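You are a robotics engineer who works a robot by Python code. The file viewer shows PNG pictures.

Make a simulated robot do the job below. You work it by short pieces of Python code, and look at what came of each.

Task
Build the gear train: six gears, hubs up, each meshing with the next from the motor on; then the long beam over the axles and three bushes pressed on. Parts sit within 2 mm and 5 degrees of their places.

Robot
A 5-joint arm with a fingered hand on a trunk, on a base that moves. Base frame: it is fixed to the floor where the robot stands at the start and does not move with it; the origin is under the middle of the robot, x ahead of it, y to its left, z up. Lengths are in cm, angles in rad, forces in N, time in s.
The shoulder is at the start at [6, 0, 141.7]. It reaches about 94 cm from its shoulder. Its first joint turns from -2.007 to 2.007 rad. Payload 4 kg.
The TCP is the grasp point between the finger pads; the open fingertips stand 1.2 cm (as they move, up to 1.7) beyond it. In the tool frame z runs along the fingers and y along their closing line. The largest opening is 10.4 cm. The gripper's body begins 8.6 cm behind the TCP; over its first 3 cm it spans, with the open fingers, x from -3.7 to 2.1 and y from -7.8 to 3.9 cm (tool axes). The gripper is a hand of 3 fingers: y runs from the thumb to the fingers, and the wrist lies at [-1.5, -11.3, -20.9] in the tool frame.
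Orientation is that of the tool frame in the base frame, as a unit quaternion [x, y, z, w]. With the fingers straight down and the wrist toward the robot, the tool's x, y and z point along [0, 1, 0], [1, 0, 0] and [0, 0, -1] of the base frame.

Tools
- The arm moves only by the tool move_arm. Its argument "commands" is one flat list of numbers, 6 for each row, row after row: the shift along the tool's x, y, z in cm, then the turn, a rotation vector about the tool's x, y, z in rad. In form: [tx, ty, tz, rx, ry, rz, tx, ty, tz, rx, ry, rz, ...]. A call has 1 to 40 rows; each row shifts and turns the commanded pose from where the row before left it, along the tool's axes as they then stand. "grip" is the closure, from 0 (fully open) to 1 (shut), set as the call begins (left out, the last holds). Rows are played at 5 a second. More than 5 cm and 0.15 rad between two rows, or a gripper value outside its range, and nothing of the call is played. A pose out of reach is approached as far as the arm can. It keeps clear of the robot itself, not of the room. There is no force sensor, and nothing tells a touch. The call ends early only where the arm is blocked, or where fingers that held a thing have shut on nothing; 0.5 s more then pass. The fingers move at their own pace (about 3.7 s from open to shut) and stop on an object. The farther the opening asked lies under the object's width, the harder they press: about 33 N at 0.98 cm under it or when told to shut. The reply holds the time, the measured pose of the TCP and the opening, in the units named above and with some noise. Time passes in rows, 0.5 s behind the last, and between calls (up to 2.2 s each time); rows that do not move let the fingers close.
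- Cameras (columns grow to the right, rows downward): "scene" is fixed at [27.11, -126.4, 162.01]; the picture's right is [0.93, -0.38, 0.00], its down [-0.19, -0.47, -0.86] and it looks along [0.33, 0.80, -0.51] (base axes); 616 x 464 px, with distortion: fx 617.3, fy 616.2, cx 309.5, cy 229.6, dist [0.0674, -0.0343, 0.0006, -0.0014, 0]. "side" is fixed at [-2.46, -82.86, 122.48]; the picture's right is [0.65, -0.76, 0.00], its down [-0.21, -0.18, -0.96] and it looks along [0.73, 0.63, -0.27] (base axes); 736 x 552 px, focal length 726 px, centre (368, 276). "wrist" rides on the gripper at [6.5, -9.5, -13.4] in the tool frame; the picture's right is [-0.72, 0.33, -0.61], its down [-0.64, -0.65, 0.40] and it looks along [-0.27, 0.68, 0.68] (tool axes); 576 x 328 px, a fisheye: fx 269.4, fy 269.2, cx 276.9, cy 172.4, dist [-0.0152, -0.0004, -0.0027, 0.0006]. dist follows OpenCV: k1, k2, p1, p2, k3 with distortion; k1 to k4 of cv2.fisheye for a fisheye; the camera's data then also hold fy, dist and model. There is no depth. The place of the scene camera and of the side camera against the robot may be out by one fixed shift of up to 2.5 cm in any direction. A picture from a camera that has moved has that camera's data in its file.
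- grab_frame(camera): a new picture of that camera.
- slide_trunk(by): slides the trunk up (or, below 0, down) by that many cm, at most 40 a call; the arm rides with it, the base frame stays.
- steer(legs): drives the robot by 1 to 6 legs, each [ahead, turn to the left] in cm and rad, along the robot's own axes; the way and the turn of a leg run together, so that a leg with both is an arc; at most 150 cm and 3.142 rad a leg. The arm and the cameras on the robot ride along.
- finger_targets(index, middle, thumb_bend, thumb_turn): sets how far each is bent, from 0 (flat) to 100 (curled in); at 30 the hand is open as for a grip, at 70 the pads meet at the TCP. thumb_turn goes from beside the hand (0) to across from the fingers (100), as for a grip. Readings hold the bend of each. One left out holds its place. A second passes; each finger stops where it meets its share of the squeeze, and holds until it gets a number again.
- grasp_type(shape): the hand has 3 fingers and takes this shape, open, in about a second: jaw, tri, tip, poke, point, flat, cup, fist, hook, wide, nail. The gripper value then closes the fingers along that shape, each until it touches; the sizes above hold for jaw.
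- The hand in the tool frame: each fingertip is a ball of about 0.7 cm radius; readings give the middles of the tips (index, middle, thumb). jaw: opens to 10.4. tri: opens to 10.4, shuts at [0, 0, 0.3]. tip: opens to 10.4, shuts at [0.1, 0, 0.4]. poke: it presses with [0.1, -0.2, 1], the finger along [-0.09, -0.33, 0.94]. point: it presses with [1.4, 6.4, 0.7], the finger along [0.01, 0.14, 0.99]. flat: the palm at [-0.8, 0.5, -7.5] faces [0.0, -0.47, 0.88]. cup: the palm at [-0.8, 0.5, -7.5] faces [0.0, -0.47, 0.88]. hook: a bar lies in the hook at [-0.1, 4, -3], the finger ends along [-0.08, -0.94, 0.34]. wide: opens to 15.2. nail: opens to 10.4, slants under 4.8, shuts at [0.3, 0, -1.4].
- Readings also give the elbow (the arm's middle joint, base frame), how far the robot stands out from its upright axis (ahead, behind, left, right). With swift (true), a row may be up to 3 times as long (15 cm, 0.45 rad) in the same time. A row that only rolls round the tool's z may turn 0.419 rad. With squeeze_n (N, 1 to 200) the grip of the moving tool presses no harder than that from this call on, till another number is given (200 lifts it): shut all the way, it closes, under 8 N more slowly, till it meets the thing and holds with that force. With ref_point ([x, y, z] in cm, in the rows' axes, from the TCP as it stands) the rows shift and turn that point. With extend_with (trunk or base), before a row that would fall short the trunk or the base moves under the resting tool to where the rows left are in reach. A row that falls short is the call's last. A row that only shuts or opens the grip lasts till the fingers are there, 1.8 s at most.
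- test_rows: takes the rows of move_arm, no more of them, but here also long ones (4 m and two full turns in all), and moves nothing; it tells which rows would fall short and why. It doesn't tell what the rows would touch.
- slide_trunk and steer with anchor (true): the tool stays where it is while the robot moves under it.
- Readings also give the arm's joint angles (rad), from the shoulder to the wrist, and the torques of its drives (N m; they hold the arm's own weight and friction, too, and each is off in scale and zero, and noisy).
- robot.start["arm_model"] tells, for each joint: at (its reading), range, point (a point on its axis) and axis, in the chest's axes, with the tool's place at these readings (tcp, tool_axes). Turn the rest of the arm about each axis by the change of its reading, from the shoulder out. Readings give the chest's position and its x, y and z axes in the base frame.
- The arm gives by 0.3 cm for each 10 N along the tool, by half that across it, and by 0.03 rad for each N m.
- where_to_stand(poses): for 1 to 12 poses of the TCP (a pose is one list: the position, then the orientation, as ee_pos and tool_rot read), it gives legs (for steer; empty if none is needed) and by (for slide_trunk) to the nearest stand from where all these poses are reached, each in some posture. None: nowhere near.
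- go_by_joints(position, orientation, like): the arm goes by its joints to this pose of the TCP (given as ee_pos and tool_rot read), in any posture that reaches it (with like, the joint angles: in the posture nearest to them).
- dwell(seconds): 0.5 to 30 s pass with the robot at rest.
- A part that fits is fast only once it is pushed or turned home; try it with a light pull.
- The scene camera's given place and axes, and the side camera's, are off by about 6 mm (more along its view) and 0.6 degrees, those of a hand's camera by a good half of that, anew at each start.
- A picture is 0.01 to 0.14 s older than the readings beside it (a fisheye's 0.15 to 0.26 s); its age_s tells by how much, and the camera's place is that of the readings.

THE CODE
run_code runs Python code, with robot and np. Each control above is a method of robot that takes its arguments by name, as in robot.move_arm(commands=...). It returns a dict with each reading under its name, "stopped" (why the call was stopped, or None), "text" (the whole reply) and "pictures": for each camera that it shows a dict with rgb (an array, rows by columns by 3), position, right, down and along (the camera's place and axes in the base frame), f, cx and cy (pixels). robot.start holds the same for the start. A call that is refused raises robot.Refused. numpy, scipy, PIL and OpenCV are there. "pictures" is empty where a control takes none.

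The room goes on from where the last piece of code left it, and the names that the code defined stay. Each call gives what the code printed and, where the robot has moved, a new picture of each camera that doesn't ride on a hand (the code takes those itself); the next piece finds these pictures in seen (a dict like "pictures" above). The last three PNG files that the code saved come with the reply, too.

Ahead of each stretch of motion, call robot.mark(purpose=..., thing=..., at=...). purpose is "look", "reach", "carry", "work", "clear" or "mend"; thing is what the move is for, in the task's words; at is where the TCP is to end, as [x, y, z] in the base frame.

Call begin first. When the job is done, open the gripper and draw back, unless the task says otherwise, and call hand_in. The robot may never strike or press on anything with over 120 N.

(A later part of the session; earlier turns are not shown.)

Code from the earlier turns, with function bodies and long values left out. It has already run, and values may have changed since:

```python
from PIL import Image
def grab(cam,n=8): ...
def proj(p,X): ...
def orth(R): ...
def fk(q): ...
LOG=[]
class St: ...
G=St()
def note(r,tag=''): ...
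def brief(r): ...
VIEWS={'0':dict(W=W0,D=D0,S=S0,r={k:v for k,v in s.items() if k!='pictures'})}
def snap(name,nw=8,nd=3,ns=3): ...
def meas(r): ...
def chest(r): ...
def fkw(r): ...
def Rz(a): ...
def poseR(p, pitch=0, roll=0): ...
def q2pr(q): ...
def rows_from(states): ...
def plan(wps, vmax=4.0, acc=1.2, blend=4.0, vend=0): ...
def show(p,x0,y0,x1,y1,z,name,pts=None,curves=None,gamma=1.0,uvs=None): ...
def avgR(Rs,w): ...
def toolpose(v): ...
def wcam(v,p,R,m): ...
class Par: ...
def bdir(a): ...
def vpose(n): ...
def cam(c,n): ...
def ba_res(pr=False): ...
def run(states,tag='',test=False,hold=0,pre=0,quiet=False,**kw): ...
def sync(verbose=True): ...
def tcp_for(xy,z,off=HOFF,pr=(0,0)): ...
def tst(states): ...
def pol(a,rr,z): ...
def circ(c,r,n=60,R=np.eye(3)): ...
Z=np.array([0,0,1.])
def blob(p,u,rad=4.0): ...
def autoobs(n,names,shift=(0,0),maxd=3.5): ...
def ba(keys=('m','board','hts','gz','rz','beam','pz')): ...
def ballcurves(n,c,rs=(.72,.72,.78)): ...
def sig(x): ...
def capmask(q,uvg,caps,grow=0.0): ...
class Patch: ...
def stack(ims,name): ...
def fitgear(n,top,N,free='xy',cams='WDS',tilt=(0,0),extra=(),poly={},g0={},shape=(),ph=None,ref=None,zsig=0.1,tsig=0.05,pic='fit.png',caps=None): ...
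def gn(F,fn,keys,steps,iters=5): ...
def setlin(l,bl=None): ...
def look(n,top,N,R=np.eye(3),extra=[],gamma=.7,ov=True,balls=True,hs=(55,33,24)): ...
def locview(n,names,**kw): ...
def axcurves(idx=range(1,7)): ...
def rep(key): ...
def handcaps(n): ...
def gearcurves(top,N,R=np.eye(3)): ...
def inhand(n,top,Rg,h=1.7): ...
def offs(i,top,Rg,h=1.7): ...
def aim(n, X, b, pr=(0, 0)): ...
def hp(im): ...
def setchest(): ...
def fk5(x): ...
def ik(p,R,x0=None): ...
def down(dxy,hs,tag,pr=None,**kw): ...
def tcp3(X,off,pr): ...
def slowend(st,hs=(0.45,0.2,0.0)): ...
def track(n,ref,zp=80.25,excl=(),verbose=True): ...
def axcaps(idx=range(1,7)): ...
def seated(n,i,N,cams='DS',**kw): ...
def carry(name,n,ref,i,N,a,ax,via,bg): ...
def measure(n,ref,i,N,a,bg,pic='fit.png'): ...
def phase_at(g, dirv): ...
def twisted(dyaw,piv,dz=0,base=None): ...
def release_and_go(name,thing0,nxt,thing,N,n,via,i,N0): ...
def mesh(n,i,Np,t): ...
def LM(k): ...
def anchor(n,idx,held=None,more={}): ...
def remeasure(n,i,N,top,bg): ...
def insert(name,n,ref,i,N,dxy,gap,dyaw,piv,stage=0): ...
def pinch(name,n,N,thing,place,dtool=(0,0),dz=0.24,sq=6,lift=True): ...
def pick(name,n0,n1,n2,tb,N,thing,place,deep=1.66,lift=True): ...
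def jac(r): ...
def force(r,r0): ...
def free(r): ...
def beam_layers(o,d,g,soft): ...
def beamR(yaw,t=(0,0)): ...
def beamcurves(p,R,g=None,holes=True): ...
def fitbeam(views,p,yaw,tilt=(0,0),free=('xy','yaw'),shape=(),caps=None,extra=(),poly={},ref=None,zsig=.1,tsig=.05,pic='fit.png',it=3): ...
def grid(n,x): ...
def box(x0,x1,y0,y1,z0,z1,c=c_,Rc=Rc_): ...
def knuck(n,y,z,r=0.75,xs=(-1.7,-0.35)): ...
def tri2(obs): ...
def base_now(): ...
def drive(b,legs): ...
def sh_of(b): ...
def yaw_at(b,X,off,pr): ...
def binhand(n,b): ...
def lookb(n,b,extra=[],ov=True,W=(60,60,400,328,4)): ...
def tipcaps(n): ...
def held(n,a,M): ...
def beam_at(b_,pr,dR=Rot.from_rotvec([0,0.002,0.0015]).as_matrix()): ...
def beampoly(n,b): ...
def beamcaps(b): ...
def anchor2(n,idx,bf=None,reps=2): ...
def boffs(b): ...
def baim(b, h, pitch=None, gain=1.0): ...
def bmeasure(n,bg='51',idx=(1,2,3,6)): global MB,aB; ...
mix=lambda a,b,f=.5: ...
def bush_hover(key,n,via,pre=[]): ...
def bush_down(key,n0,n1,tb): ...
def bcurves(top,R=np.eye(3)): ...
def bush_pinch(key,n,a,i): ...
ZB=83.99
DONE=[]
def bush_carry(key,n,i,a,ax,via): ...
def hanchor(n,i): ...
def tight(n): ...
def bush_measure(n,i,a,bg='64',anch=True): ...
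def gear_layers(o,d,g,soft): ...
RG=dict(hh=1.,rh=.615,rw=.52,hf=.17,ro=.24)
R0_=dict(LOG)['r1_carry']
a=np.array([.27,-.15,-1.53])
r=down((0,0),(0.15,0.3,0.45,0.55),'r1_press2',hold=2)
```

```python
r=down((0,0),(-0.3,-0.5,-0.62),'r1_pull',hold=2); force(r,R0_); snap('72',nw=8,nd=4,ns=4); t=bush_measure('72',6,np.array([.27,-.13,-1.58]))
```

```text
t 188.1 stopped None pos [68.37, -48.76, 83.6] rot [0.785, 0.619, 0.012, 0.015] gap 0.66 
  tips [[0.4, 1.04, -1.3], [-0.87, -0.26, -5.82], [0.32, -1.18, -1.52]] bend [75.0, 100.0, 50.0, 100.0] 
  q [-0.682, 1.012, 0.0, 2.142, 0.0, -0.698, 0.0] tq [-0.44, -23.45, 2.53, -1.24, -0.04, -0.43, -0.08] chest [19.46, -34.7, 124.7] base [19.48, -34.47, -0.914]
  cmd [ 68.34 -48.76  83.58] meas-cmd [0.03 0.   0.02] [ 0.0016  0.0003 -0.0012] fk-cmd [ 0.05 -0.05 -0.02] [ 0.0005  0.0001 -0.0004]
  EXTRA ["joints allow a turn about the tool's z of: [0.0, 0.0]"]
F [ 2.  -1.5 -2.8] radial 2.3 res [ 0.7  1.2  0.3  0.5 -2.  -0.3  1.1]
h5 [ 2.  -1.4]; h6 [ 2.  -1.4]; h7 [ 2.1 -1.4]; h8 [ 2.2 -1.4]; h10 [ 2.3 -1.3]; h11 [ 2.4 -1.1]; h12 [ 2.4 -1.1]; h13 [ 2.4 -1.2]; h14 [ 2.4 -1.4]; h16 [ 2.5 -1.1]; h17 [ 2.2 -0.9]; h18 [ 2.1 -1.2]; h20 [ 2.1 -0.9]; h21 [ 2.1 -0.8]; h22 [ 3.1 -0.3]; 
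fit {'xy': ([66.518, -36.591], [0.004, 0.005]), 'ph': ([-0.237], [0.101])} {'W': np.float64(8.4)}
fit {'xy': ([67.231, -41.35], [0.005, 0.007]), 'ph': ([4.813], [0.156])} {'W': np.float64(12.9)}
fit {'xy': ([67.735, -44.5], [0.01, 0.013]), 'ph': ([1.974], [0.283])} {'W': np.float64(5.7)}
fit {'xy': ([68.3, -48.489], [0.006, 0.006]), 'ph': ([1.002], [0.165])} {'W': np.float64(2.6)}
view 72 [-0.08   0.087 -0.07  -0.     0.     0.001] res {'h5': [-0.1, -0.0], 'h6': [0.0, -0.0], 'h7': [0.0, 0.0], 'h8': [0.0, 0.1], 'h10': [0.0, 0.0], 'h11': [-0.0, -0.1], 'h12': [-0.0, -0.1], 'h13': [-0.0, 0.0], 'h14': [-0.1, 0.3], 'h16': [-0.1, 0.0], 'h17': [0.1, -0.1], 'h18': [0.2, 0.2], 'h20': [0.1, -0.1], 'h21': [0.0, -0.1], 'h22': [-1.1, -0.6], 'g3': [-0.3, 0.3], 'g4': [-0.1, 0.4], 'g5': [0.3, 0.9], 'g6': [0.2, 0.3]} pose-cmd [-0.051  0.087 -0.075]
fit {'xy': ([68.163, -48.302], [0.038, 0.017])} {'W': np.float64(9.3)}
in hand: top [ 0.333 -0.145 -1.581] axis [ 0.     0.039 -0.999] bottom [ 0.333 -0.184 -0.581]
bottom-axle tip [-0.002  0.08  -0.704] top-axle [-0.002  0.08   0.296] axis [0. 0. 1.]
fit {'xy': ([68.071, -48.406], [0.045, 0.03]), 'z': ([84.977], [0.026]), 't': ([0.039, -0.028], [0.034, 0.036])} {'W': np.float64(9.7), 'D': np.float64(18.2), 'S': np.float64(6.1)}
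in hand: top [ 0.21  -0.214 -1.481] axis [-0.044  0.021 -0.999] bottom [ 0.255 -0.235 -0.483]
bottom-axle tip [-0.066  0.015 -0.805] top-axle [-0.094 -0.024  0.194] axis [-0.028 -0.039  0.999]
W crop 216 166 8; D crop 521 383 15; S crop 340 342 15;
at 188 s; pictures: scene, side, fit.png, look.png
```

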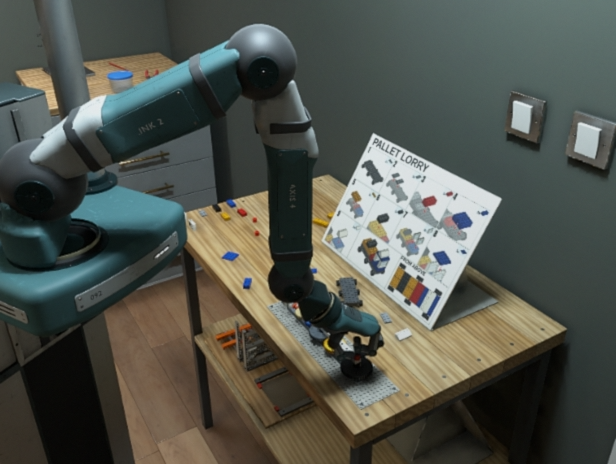

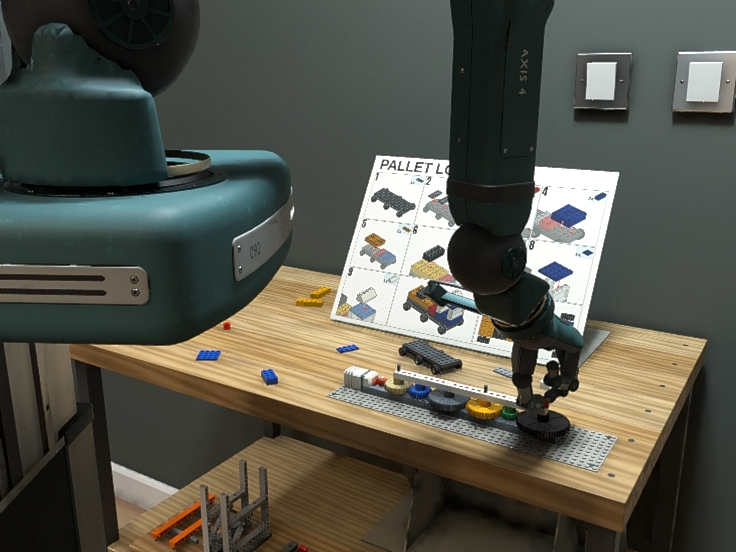

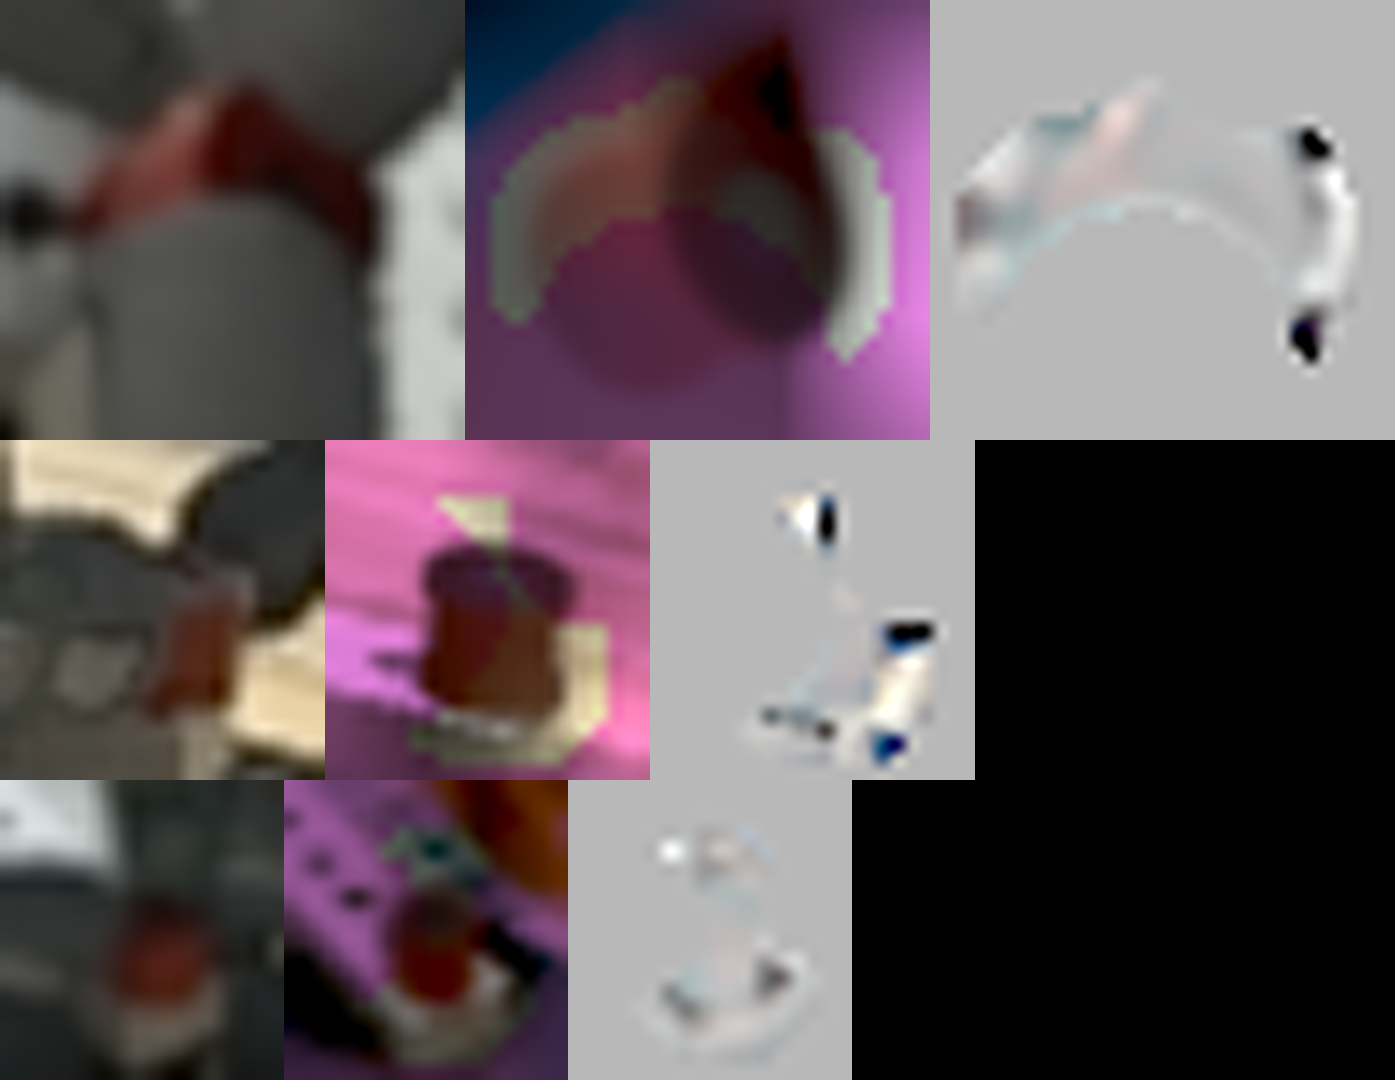

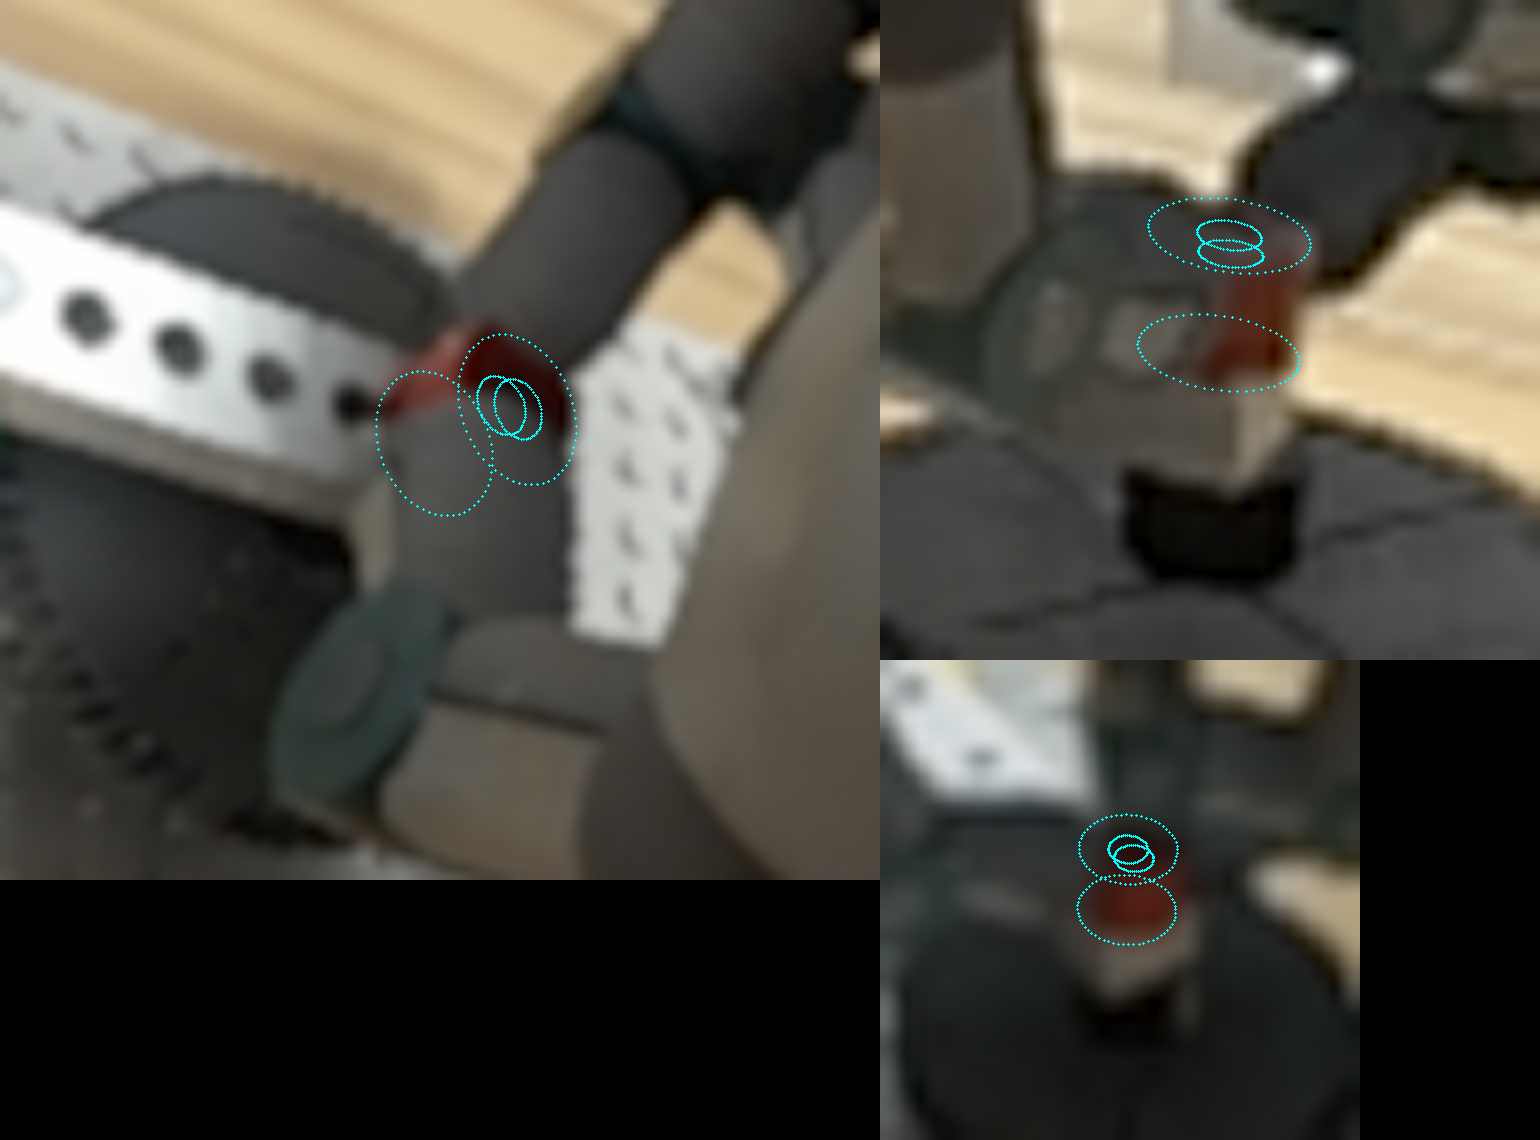

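```python
r=down((0,0),(-0.13,),'r1_pull2',hold=2); force(r,R0_); snap('73',nw=8,nd=8,ns=4); hanchor('73',6)
def cmpD(ns,i,h=13,z=14):
    u=proj(cam('D',ns[0]),LM('t%d'%i)-Z*.5)[0].round(); a_=np.hstack([show(cam('D',n),u[0]-h,u[1]-h,u[0]+h,u[1]+h,z,None,gamma=.6) for n in ns])
    b_=[]
    for n in ns:
        u=proj(cam('W',n),LM('t%d'%i)-Z*.5)[0].round(); b_.append(show(cam('W',n),u[0]-2*h,u[1]-2*h,u[0]+2*h,u[1]+2*h,z//2,None,gamma=.6,curves=bcurves(np.r_[LM('t%d'%i)[:2],ZB+1])))
    Image.fromarray(np.vstack([a_,np.hstack(b_)])).save('a.png')
cmpD(['69','70','71','72','73'],6)
```

```text
t 188.9 stopped None pos [68.4, -48.66, 83.7] rot [0.785, 0.619, 0.011, 0.016] gap 0.59 
  tips [[0.26, 0.91, -1.3], [-0.87, -0.26, -5.82], [0.32, -1.18, -1.52]] bend [75.0, 100.0, 50.0, 100.0] 
  q [-0.681, 1.011, 0.0, 2.143, 0.0, -0.696, -0.003] tq [0.57, -25.36, 2.6, -2.22, -0.01, -0.81, -0.17] chest [19.49, -34.65, 124.7] base [19.47, -34.47, -0.914]
  cmd [ 68.34 -48.76  83.71] meas-cmd [ 0.06  0.1  -0.01] [ 0.0012 -0.0025 -0.0013] fk-cmd [ 0.   -0.05 -0.15] [ 0.0026 -0.0022 -0.0019]
  EXTRA ["joints allow a turn about the tool's z of: [0.0, 0.0]"]
F [ 1.6  1.4 -4.2] radial 1.2 res [-0.5 -0.1  0.8  0.  -0.5 -0.1 -0.8]
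h5 [ 0.8 -1.7]; h6 [ 0.8 -1.7]; h7 [ 0.7 -1.7]; h8 [ 0.8 -1.7]; h10 [ 0.8 -1.7]; h11 [ 0.8 -1.8]; h12 [ 0.8 -1.7]; h13 [ 0.9 -1.8]; h14 [ 0.8 -1.7]; h16 [ 0.7 -1.7]; h17 [ 0.6 -1.6]; h18 [ 0.7 -1.6]; h20 [ 0.6 -1.4]; h21 [ 0.7 -1.2]; h22 [ 1.3 -1. ]; 
fit {'xy': ([66.497, -36.505], [0.004, 0.004]), 'ph': ([-0.179], [0.099])} {'W': np.float64(8.3)}
fit {'xy': ([67.212, -41.257], [0.005, 0.007]), 'ph': ([4.937], [0.149])} {'W': np.float64(13.4)}
fit {'xy': ([67.721, -44.413], [0.01, 0.015]), 'ph': ([1.72], [0.32])} {'W': np.float64(7.1)}
fit {'xy': ([68.291, -48.39], [0.006, 0.006]), 'ph': ([1.206], [0.174])} {'W': np.float64(2.8)}
view 73 [-0.079 -0.004 -0.052 -0.     0.     0.   ] res {'h5': [0.0, -0.0], 'h6': [-0.0, -0.0], 'h7': [0.1, -0.0], 'h8': [-0.0, -0.1], 'h10': [-0.0, 0.0], 'h11': [0.0, 0.0], 'h12': [0.0, -0.0], 'h13': [-0.1, 0.2], 'h14': [-0.1, 0.0], 'h16': [0.1, 0.1], 'h17': [0.1, 0.0], 'h18': [0.0, 0.0], 'h20': [0.1, -0.0], 'h21': [0.0, -0.2], 'h22': [-0.6, -0.4], 'g3': [-0.3, 0.4], 'g4': [-0.0, 0.3], 'g5': [0.1, 0.8], 'g6': [0.2, 0.3]} pose-cmd [-0.06   0.027 -0.124]
at 189 s; pictures: scene, side, a.png
```

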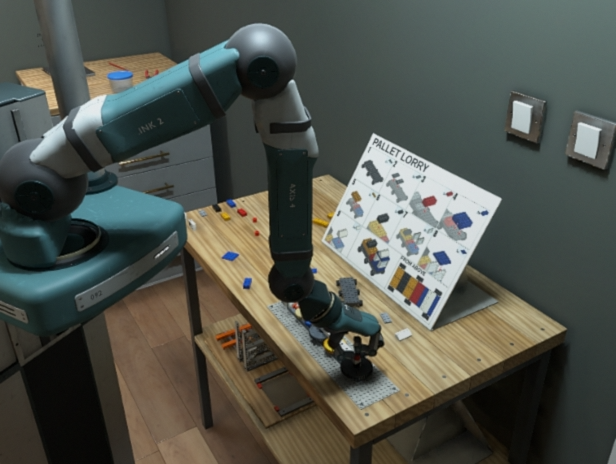

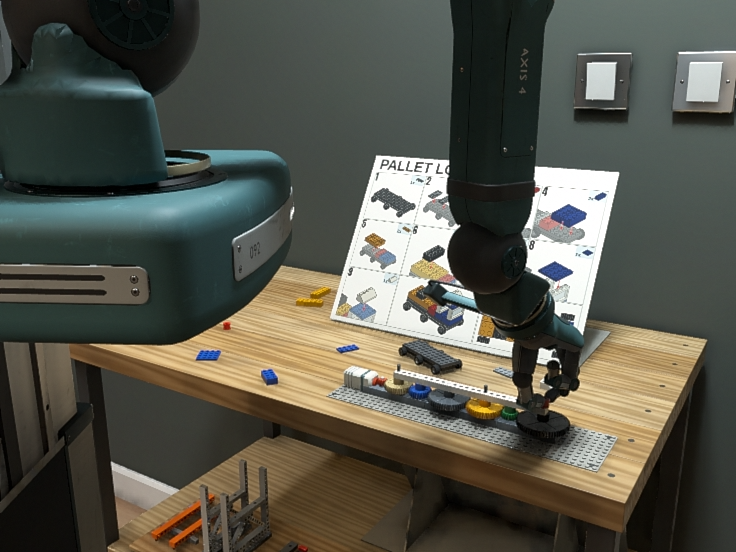

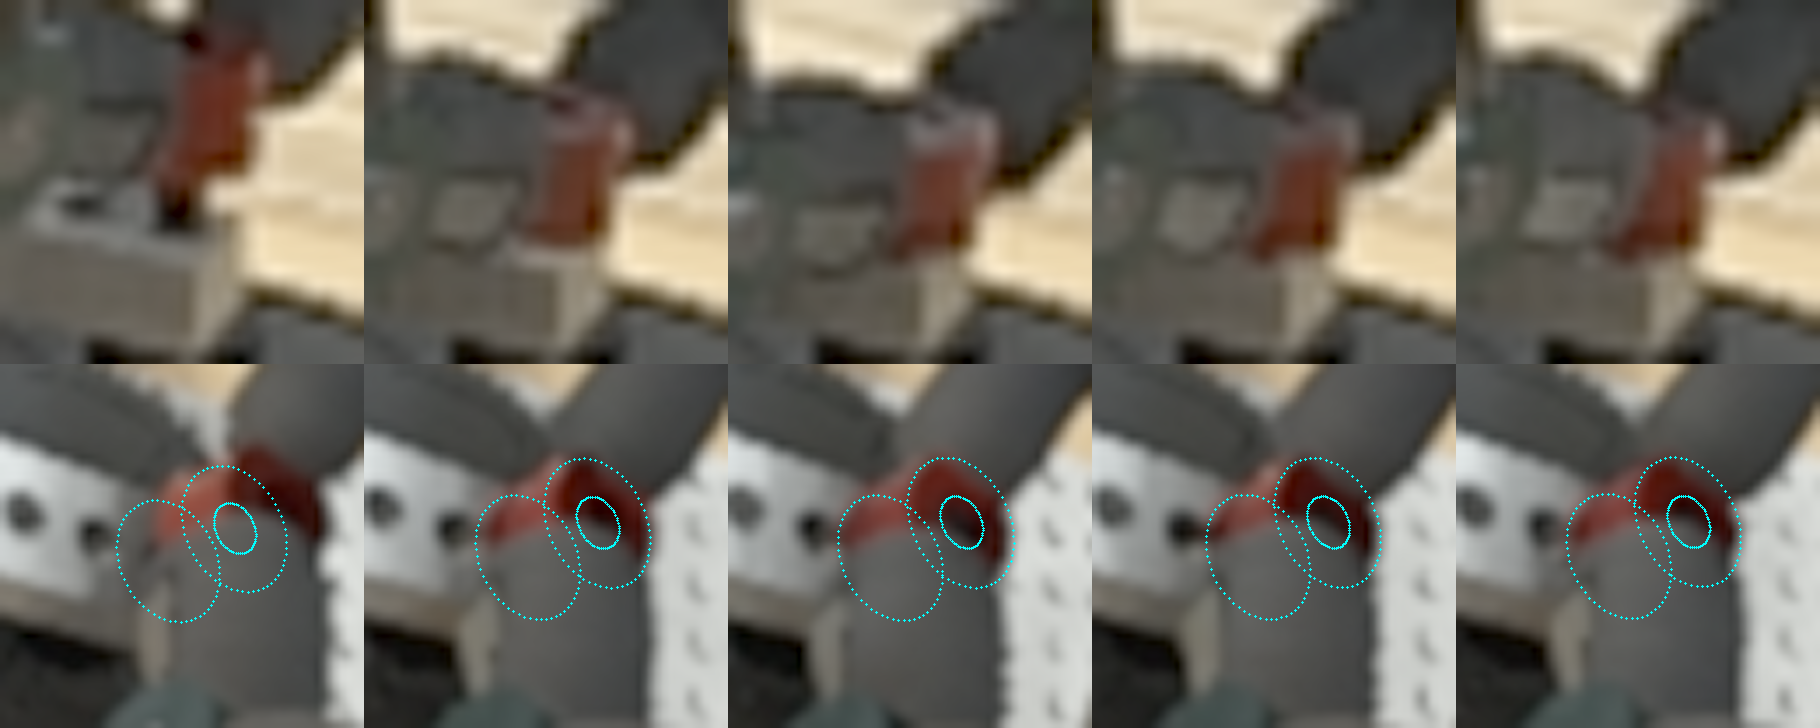

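```python
def bush_release(key,i):
    robot.mark(purpose='clear',thing='bush',at=(G.p+[0,0,3]).tolist())
    run([np.r_[G.p,G.pr]],key+'_open',grip=0.72,squeeze_n=200,quiet=True); DONE.append(i)
def bush_check(n,i):
    t=fitgear(n,np.r_[LM('t%d'%i)[:2],ZB+1],0,free='xyzt',cams='DS',g0=RG,caps=[],ref='64',pic=None); print('bush',i,(t[0]-np.r_[LM('t%d'%i)[:2],ZB+1]).round(3),t[1][:,2].round(3))
bush_release('r1',6)
tb=bush_hover('r2','74',[[*G.p[:2],86.8],[68.5,-24,87]])
VIEWS['74']['D']=grab('side',6); VIEWS['74']['S']=grab('scene',6); bush_check('74',6); show(cam('D','74'),335,350,585,450,6,'a.png')
```

```text
cmd [ 68.34 -48.76  83.71] meas-cmd [ 0.04  0.02 -0.03] [ 0.0012 -0.0025  0.0015] fk-cmd [ 0.03 -0.1   0.01] [ 0.0003 -0.0013 -0.0007]
  EXTRA ["joints allow a turn about the tool's z of: [0.0, 0.0]"]
t 194.9 stopped None pos [67.9, 8.61, 81.48] rot [0.377, 0.926, 0.018, 0.008] gap 2.97 
  tips [[0.2, 2.26, -1.31], [-0.93, -0.45, -4.68], [0.24, -2.27, -1.5]] bend [70.0, 93.0, 50.0, 100.0] 
  q [-1.716, 1.264, 0.0, 1.391, 0.0, -0.199, 0.0] tq [-0.33, -30.02, 2.4, -5.63, -0.02, -0.55, -0.1] chest [19.46, -34.66, 124.7] base [19.48, -34.47, -0.914]
  cmd [67.89  8.59 81.33] meas-cmd [0.01 0.02 0.15] [ 0.0006 -0.0012 -0.0008] fk-cmd [-0.12 -0.06 -0.01] [ 0.0005  0.0001 -0.001 ]
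  EXTRA ["joints allow a turn about the tool's z of: [0.0, 0.0]"]
fit {'xy': ([67.63, 8.586], [0.006, 0.007])} {'W': np.float64(3.3)}
in hand: top [ 0.147 -0.196  0.296] axis [-0.     0.04  -0.999] bottom [ 0.147 -0.235  1.296]
[ 0.03294988 -0.06130599  0.        ]
fit {'xy': ([68.226, -48.345], [0.033, 0.021]), 'z': ([84.941], [0.02]), 't': ([0.01, -0.03], [0.016, 0.019])} {'D': np.float64(10.5), 'S': np.float64(5.9)}
bush 6 [ 0.06   0.037 -0.049] [-0.03 -0.01  1.  ]
at 195 s; pictures: scene, side, fit.png, w.png, a.png
```

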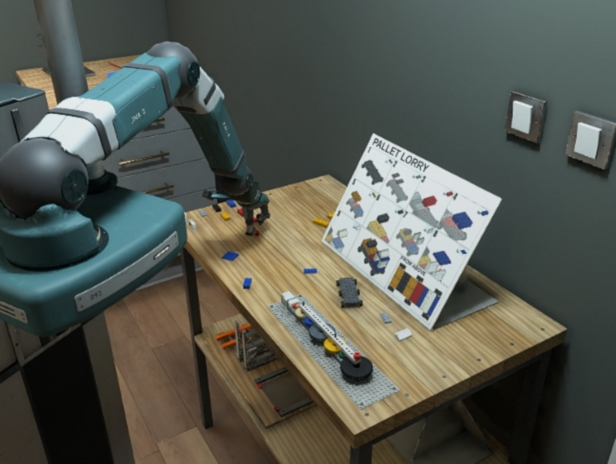

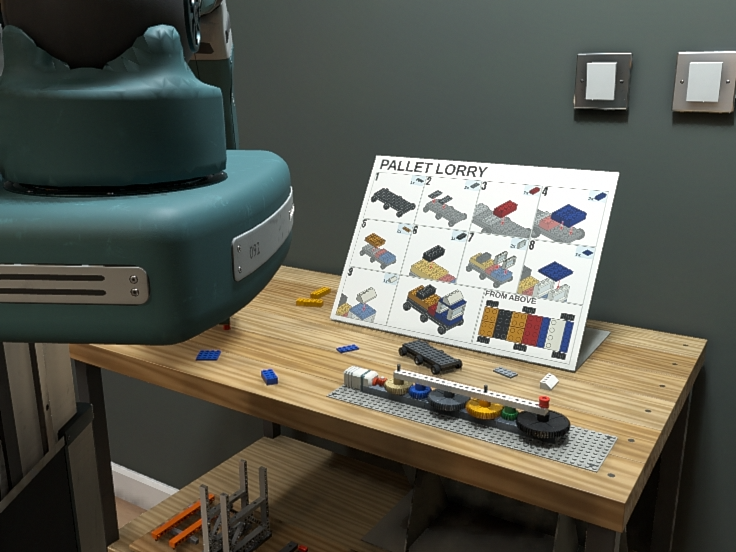

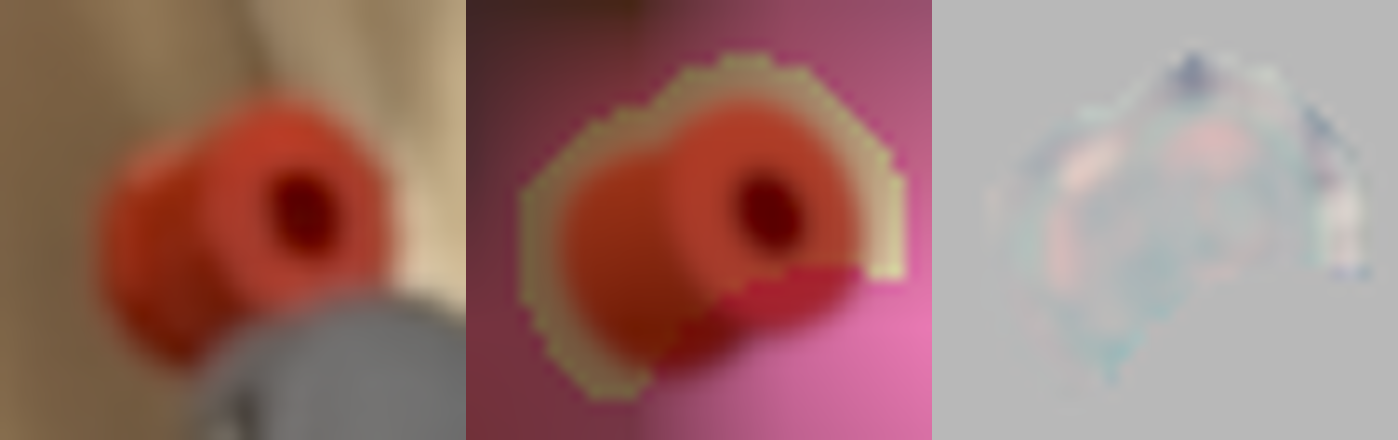

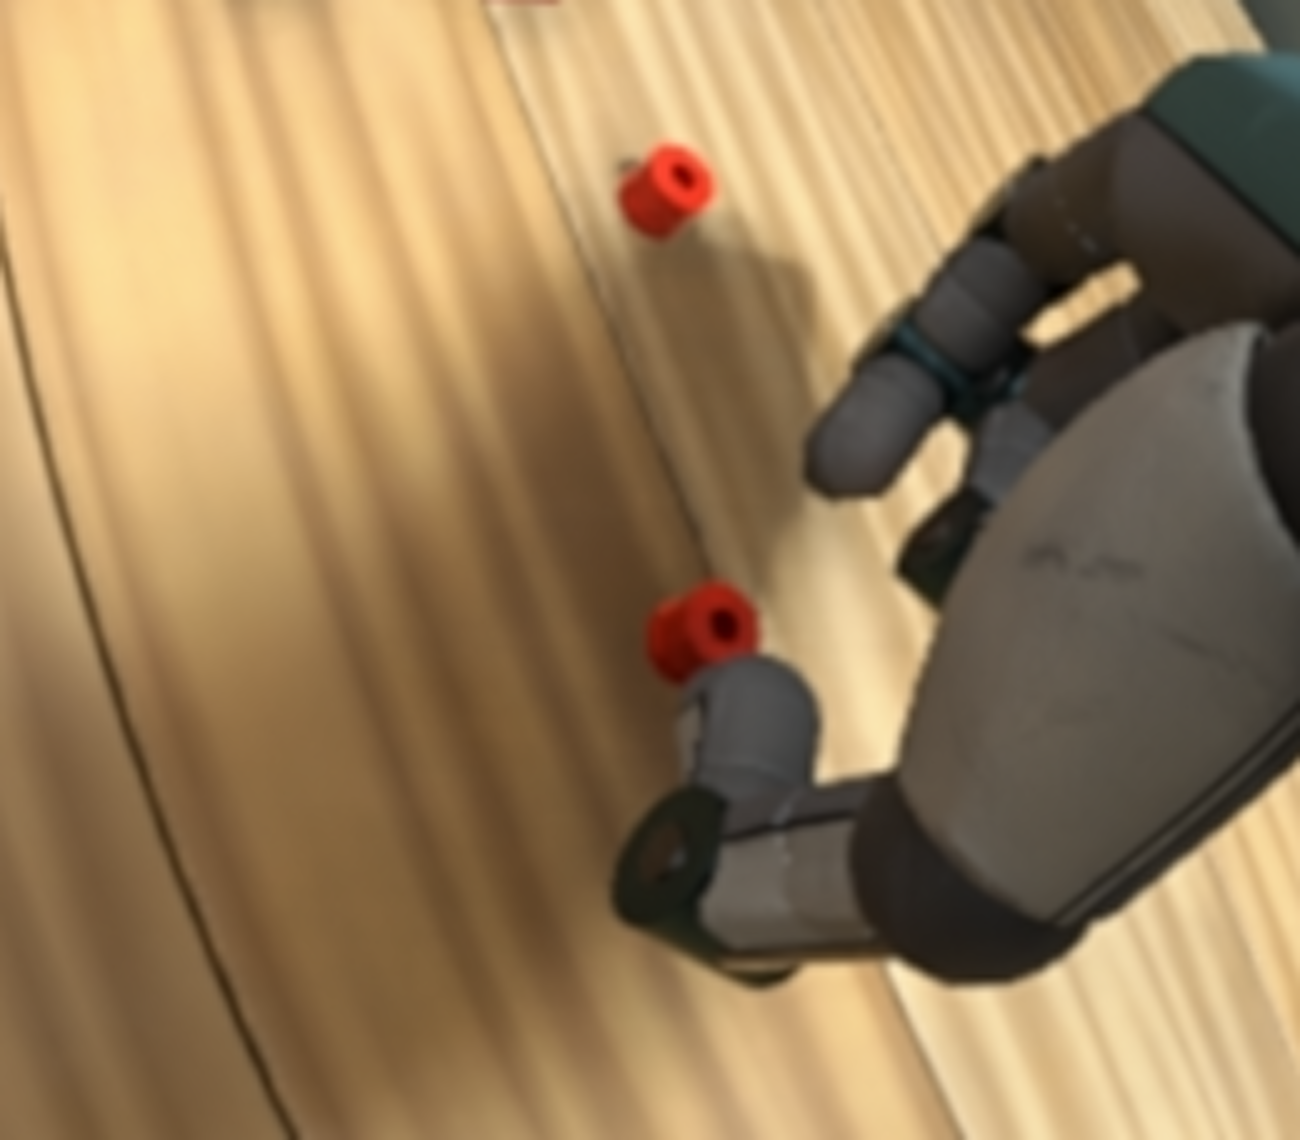

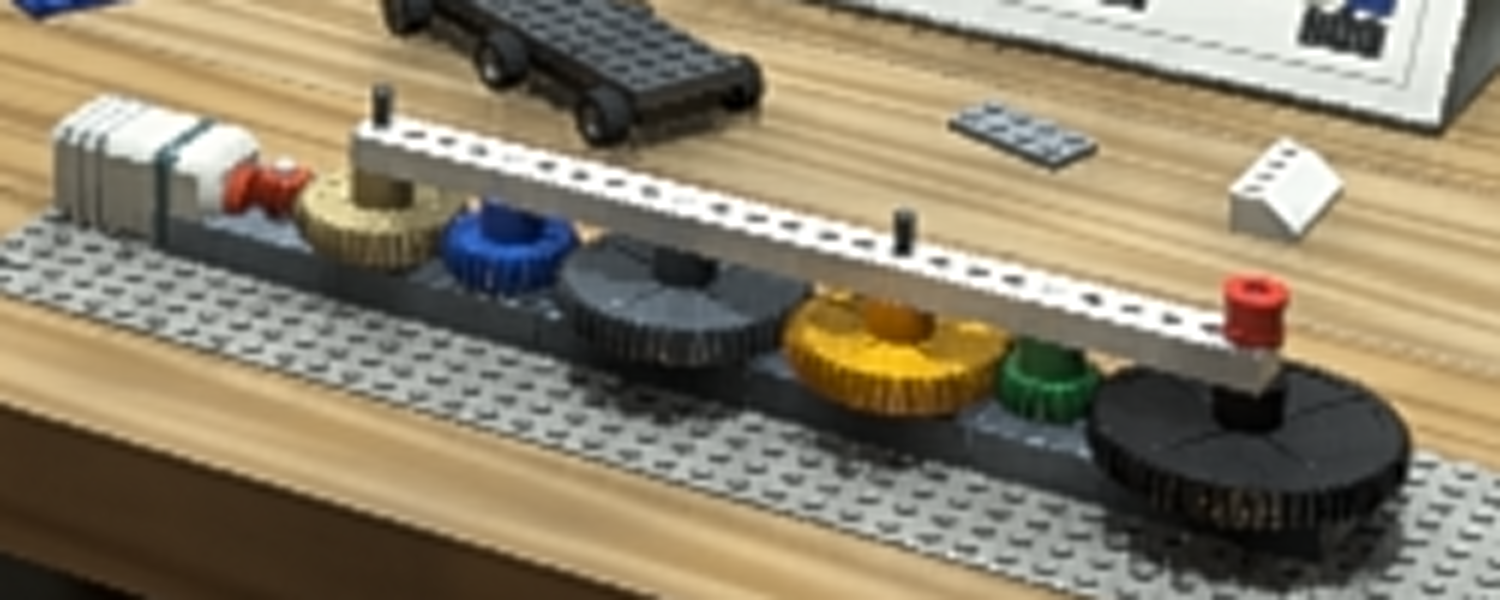

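```python
a=bush_down('r2','74','75',tb)
a,ax=bush_pinch('r2','76',a,4)
```

```text
t 196.4 stopped None pos [67.88, 8.42, 79.75] rot [0.378, 0.926, 0.018, 0.008] gap 2.03 
  tips [[0.16, 1.75, -1.37], [-0.93, -0.45, -4.68], [0.15, -1.8, -1.5]] bend [72.0, 93.0, 50.0, 100.0] 
  q [-1.712, 1.306, 0.0, 1.356, 0.0, -0.206, -0.002] tq [-0.25, -30.98, 2.53, -5.65, -0.04, -0.57, -0.09] chest [19.45, -34.66, 124.7] base [19.48, -34.47, -0.914]
  cmd [67.95  8.5  79.7 ] meas-cmd [-0.07 -0.08  0.05] [ 0.0006 -0.0012 -0.0006] fk-cmd [ 0.04 -0.13  0.08] [ 0.0005 -0.0012 -0.0002]
  EXTRA ["joints allow a turn about the tool's z of: [0.0, 0.0]"]
fit {'xy': ([67.587, 8.591], [0.008, 0.007])} {'W': np.float64(2.6)}
in hand: top [ 0.382 -0.148 -1.348] axis [-0.001  0.041 -0.999] bottom [ 0.383 -0.188 -0.349]
t 198.4 stopped None pos [67.75, 8.65, 79.48] rot [0.378, 0.926, 0.019, 0.007] gap 0.71 
  tips [[0.43, 0.93, -1.41], [-0.92, -0.41, -5.67], [0.28, -1.32, -1.54]] bend [75.0, 100.0, 50.0, 100.0] 
  q [-1.714, 1.314, 0.0, 1.351, 0.0, -0.208, -0.002] tq [-0.13, -30.49, 2.54, -5.82, -0.05, -0.5, -0.1] chest [19.45, -34.66, 124.7] base [19.48, -34.47, -0.914]
  cmd [67.86  8.55 79.47] meas-cmd [-0.11  0.1   0.01] [-0.0005  0.0014  0.001 ] fk-cmd [-0.01 -0.14 -0.03] [ 0.0015 -0.0012 -0.0007]
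  EXTRA ["joints allow a turn about the tool's z of: [0.0, 0.0]"]
t 199.7 stopped None pos [67.8, 8.58, 80.96] rot [0.378, 0.926, 0.019, 0.007] gap 0.7 
  tips [[0.46, 1.01, -1.39], [-0.84, -0.18, -5.78], [0.28, -1.32, -1.54]] bend [75.0, 100.0, 50.0, 100.0] 
  q [-1.714, 1.272, 0.0, 1.382, 0.0, -0.201, -0.002] tq [0.06, -30.98, 2.55, -5.72, -0.01, -0.63, -0.14] chest [19.45, -34.66, 124.7] base [19.48, -34.47, -0.914]
  cmd [67.86  8.55 80.97] meas-cmd [-0.06  0.03 -0.01] [-0.0005  0.0014  0.001 ] fk-cmd [ 0.11 -0.01  0.15] [-0.0025 -0.0012 -0.0007]
  EXTRA ["joints allow a turn about the tool's z of: [0.0, 0.0]"]
fit {'xy': ([67.572, 8.604], [0.03, 0.025]), 't': ([0.044, -0.011], [0.045, 0.052])} {'W': np.float64(5.6)}
in hand: top [ 0.283 -0.139 -1.551] axis [-0.023  0.002 -1.   ] bottom [ 0.306 -0.141 -0.551]
W crop 236 177 11; D crop 204 294 15; S crop 240 212 15;
at 200 s; pictures: scene, side, fit.png, look.png
```

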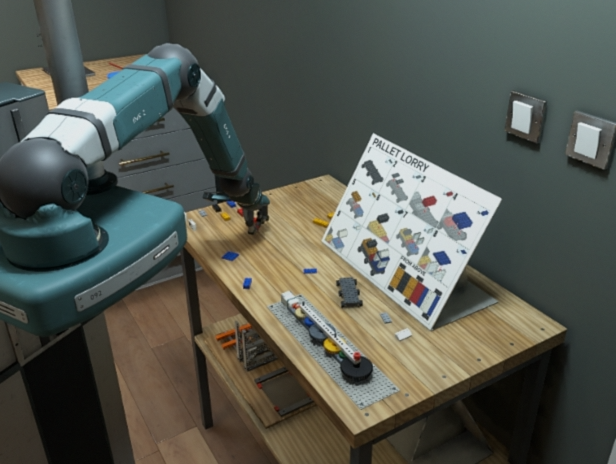

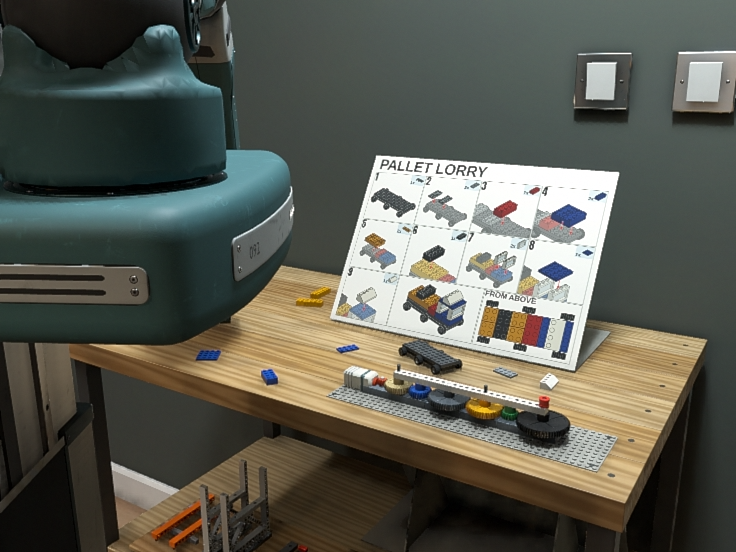

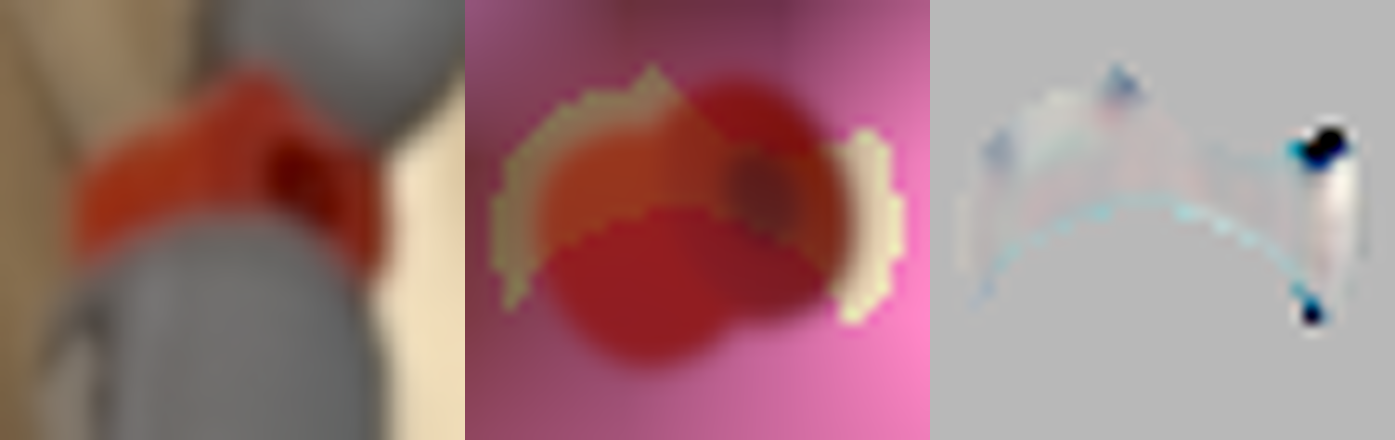

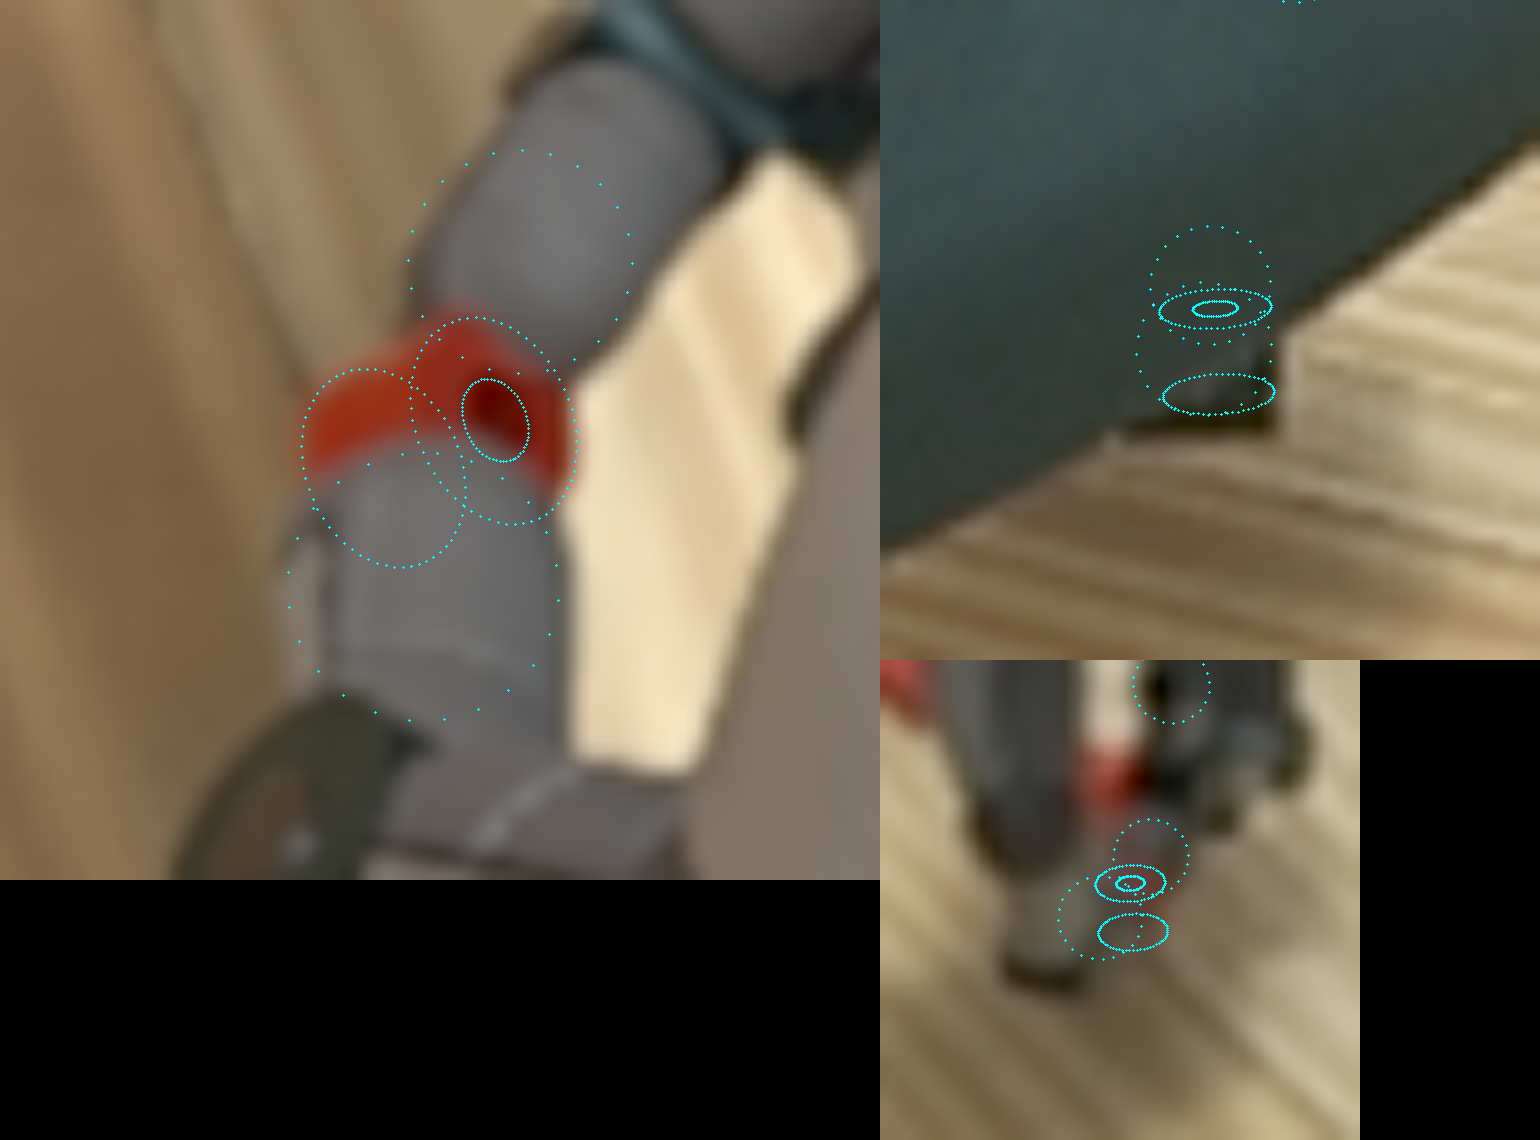

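```python
a=np.array([0.28,-0.12,-1.54]); ax=np.array([0,0.03,-1.])
bush_carry('r2','77',4,a,ax,[[67.3,-22,86.8]])
t=bush_measure('77',4,a,bg='74')
```

```text
t 204.7 stopped None pos [67.07, -41.52, 84.68] rot [0.735, 0.677, 0.013, 0.015] gap 0.7 
  tips [[0.45, 0.97, -1.42], [-0.84, -0.18, -5.78], [0.28, -1.32, -1.54]] bend [75.0, 100.0, 50.0, 100.0] 
  q [-0.834, 0.972, 0.0, 2.225, 0.0, -0.74, -0.002] tq [-0.22, -23.11, 2.29, -1.94, -0.03, -0.52, -0.12] chest [19.45, -34.67, 124.7] base [19.48, -34.47, -0.914]
  cmd [ 67.23 -41.56  84.75] meas-cmd [-0.16  0.04 -0.07] [ 0.0003 -0.0012 -0.0008] fk-cmd [-0.12 -0.09 -0.09] [ 0.0014 -0.0013 -0.0003]
  EXTRA ["joints allow a turn about the tool's z of: [0.0, 0.0]"]
h1 [0.6 0. ]; h2 [0.5 0. ]; h3 [0.6 0.1]; h5 [0.6 0.1]; h6 [0.6 0.1]; h7 [0.6 0.1]; h8 [0.6 0.3]; h10 [0.6 0.3]; h11 [0.6 0.2]; h12 [0.7 0.3]; h13 [1.4 0.8]; h14 [0.7 0. ]; 
fit {'xy': ([65.32, -29.451], [0.005, 0.007]), 'ph': ([1.623], [0.176])} {'W': np.float64(10.7)}
fit {'xy': ([65.785, -32.581], [0.009, 0.015]), 'ph': ([4.358], [0.36])} {'W': np.float64(9.9)}
fit {'xy': ([66.408, -36.546], [0.005, 0.005]), 'ph': ([0.012], [0.115])} {'W': np.float64(6.1)}
fit {'xy': ([67.099, -41.286], [0.012, 0.014]), 'ph': ([4.965], [0.236])} {'W': np.float64(2.6)}
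view 77 [ 0.009  0.037 -0.038 -0.     0.     0.   ] res {'h1': [-0.1, 0.0], 'h2': [0.0, 0.0], 'h3': [-0.1, 0.0], 'h5': [0.0, 0.1], 'h6': [0.1, 0.0], 'h7': [0.0, 0.0], 'h8': [0.0, -0.1], 'h10': [0.1, -0.1], 'h11': [0.1, 0.0], 'h12': [-0.0, -0.1], 'h13': [-0.6, -0.5], 'h14': [0.0, 0.2], 'g1': [-0.5, -0.0], 'g2': [0.1, 0.2], 'g3': [-0.0, 0.5], 'g4': [0.3, 0.2]} pose-cmd [-0.154  0.035 -0.087]
fit {'xy': ([66.928, -41.209], [0.023, 0.015])} {'W': np.float64(8.3)}
in hand: top [ 0.297 -0.113 -1.54 ] axis [-0.002  0.039 -0.999] bottom [ 0.299 -0.153 -0.541]
bottom-axle tip [-0.156  0.055  0.413] top-axle [-0.156  0.055  1.413] axis [0. 0. 1.]
fit {'xy': ([66.856, -41.181], [0.037, 0.02]), 'z': ([86.266], [0.022]), 't': ([0.026, -0.002], [0.022, 0.031])} {'W': np.float64(8.2), 'D': np.float64(18.3), 'S': np.float64(15.6)}
in hand: top [ 0.319 -0.184 -1.614] axis [-0.027  0.039 -0.999] bottom [ 0.347 -0.223 -0.615]
bottom-axle tip [-0.225  0.109  0.484] top-axle [-0.227  0.083  1.484] axis [-0.002 -0.026  1.   ]
W crop 216 164 8; D crop 462 359 15; S crop 318 315 15;
at 205 s; pictures: scene, side, fit.png, look.png
```

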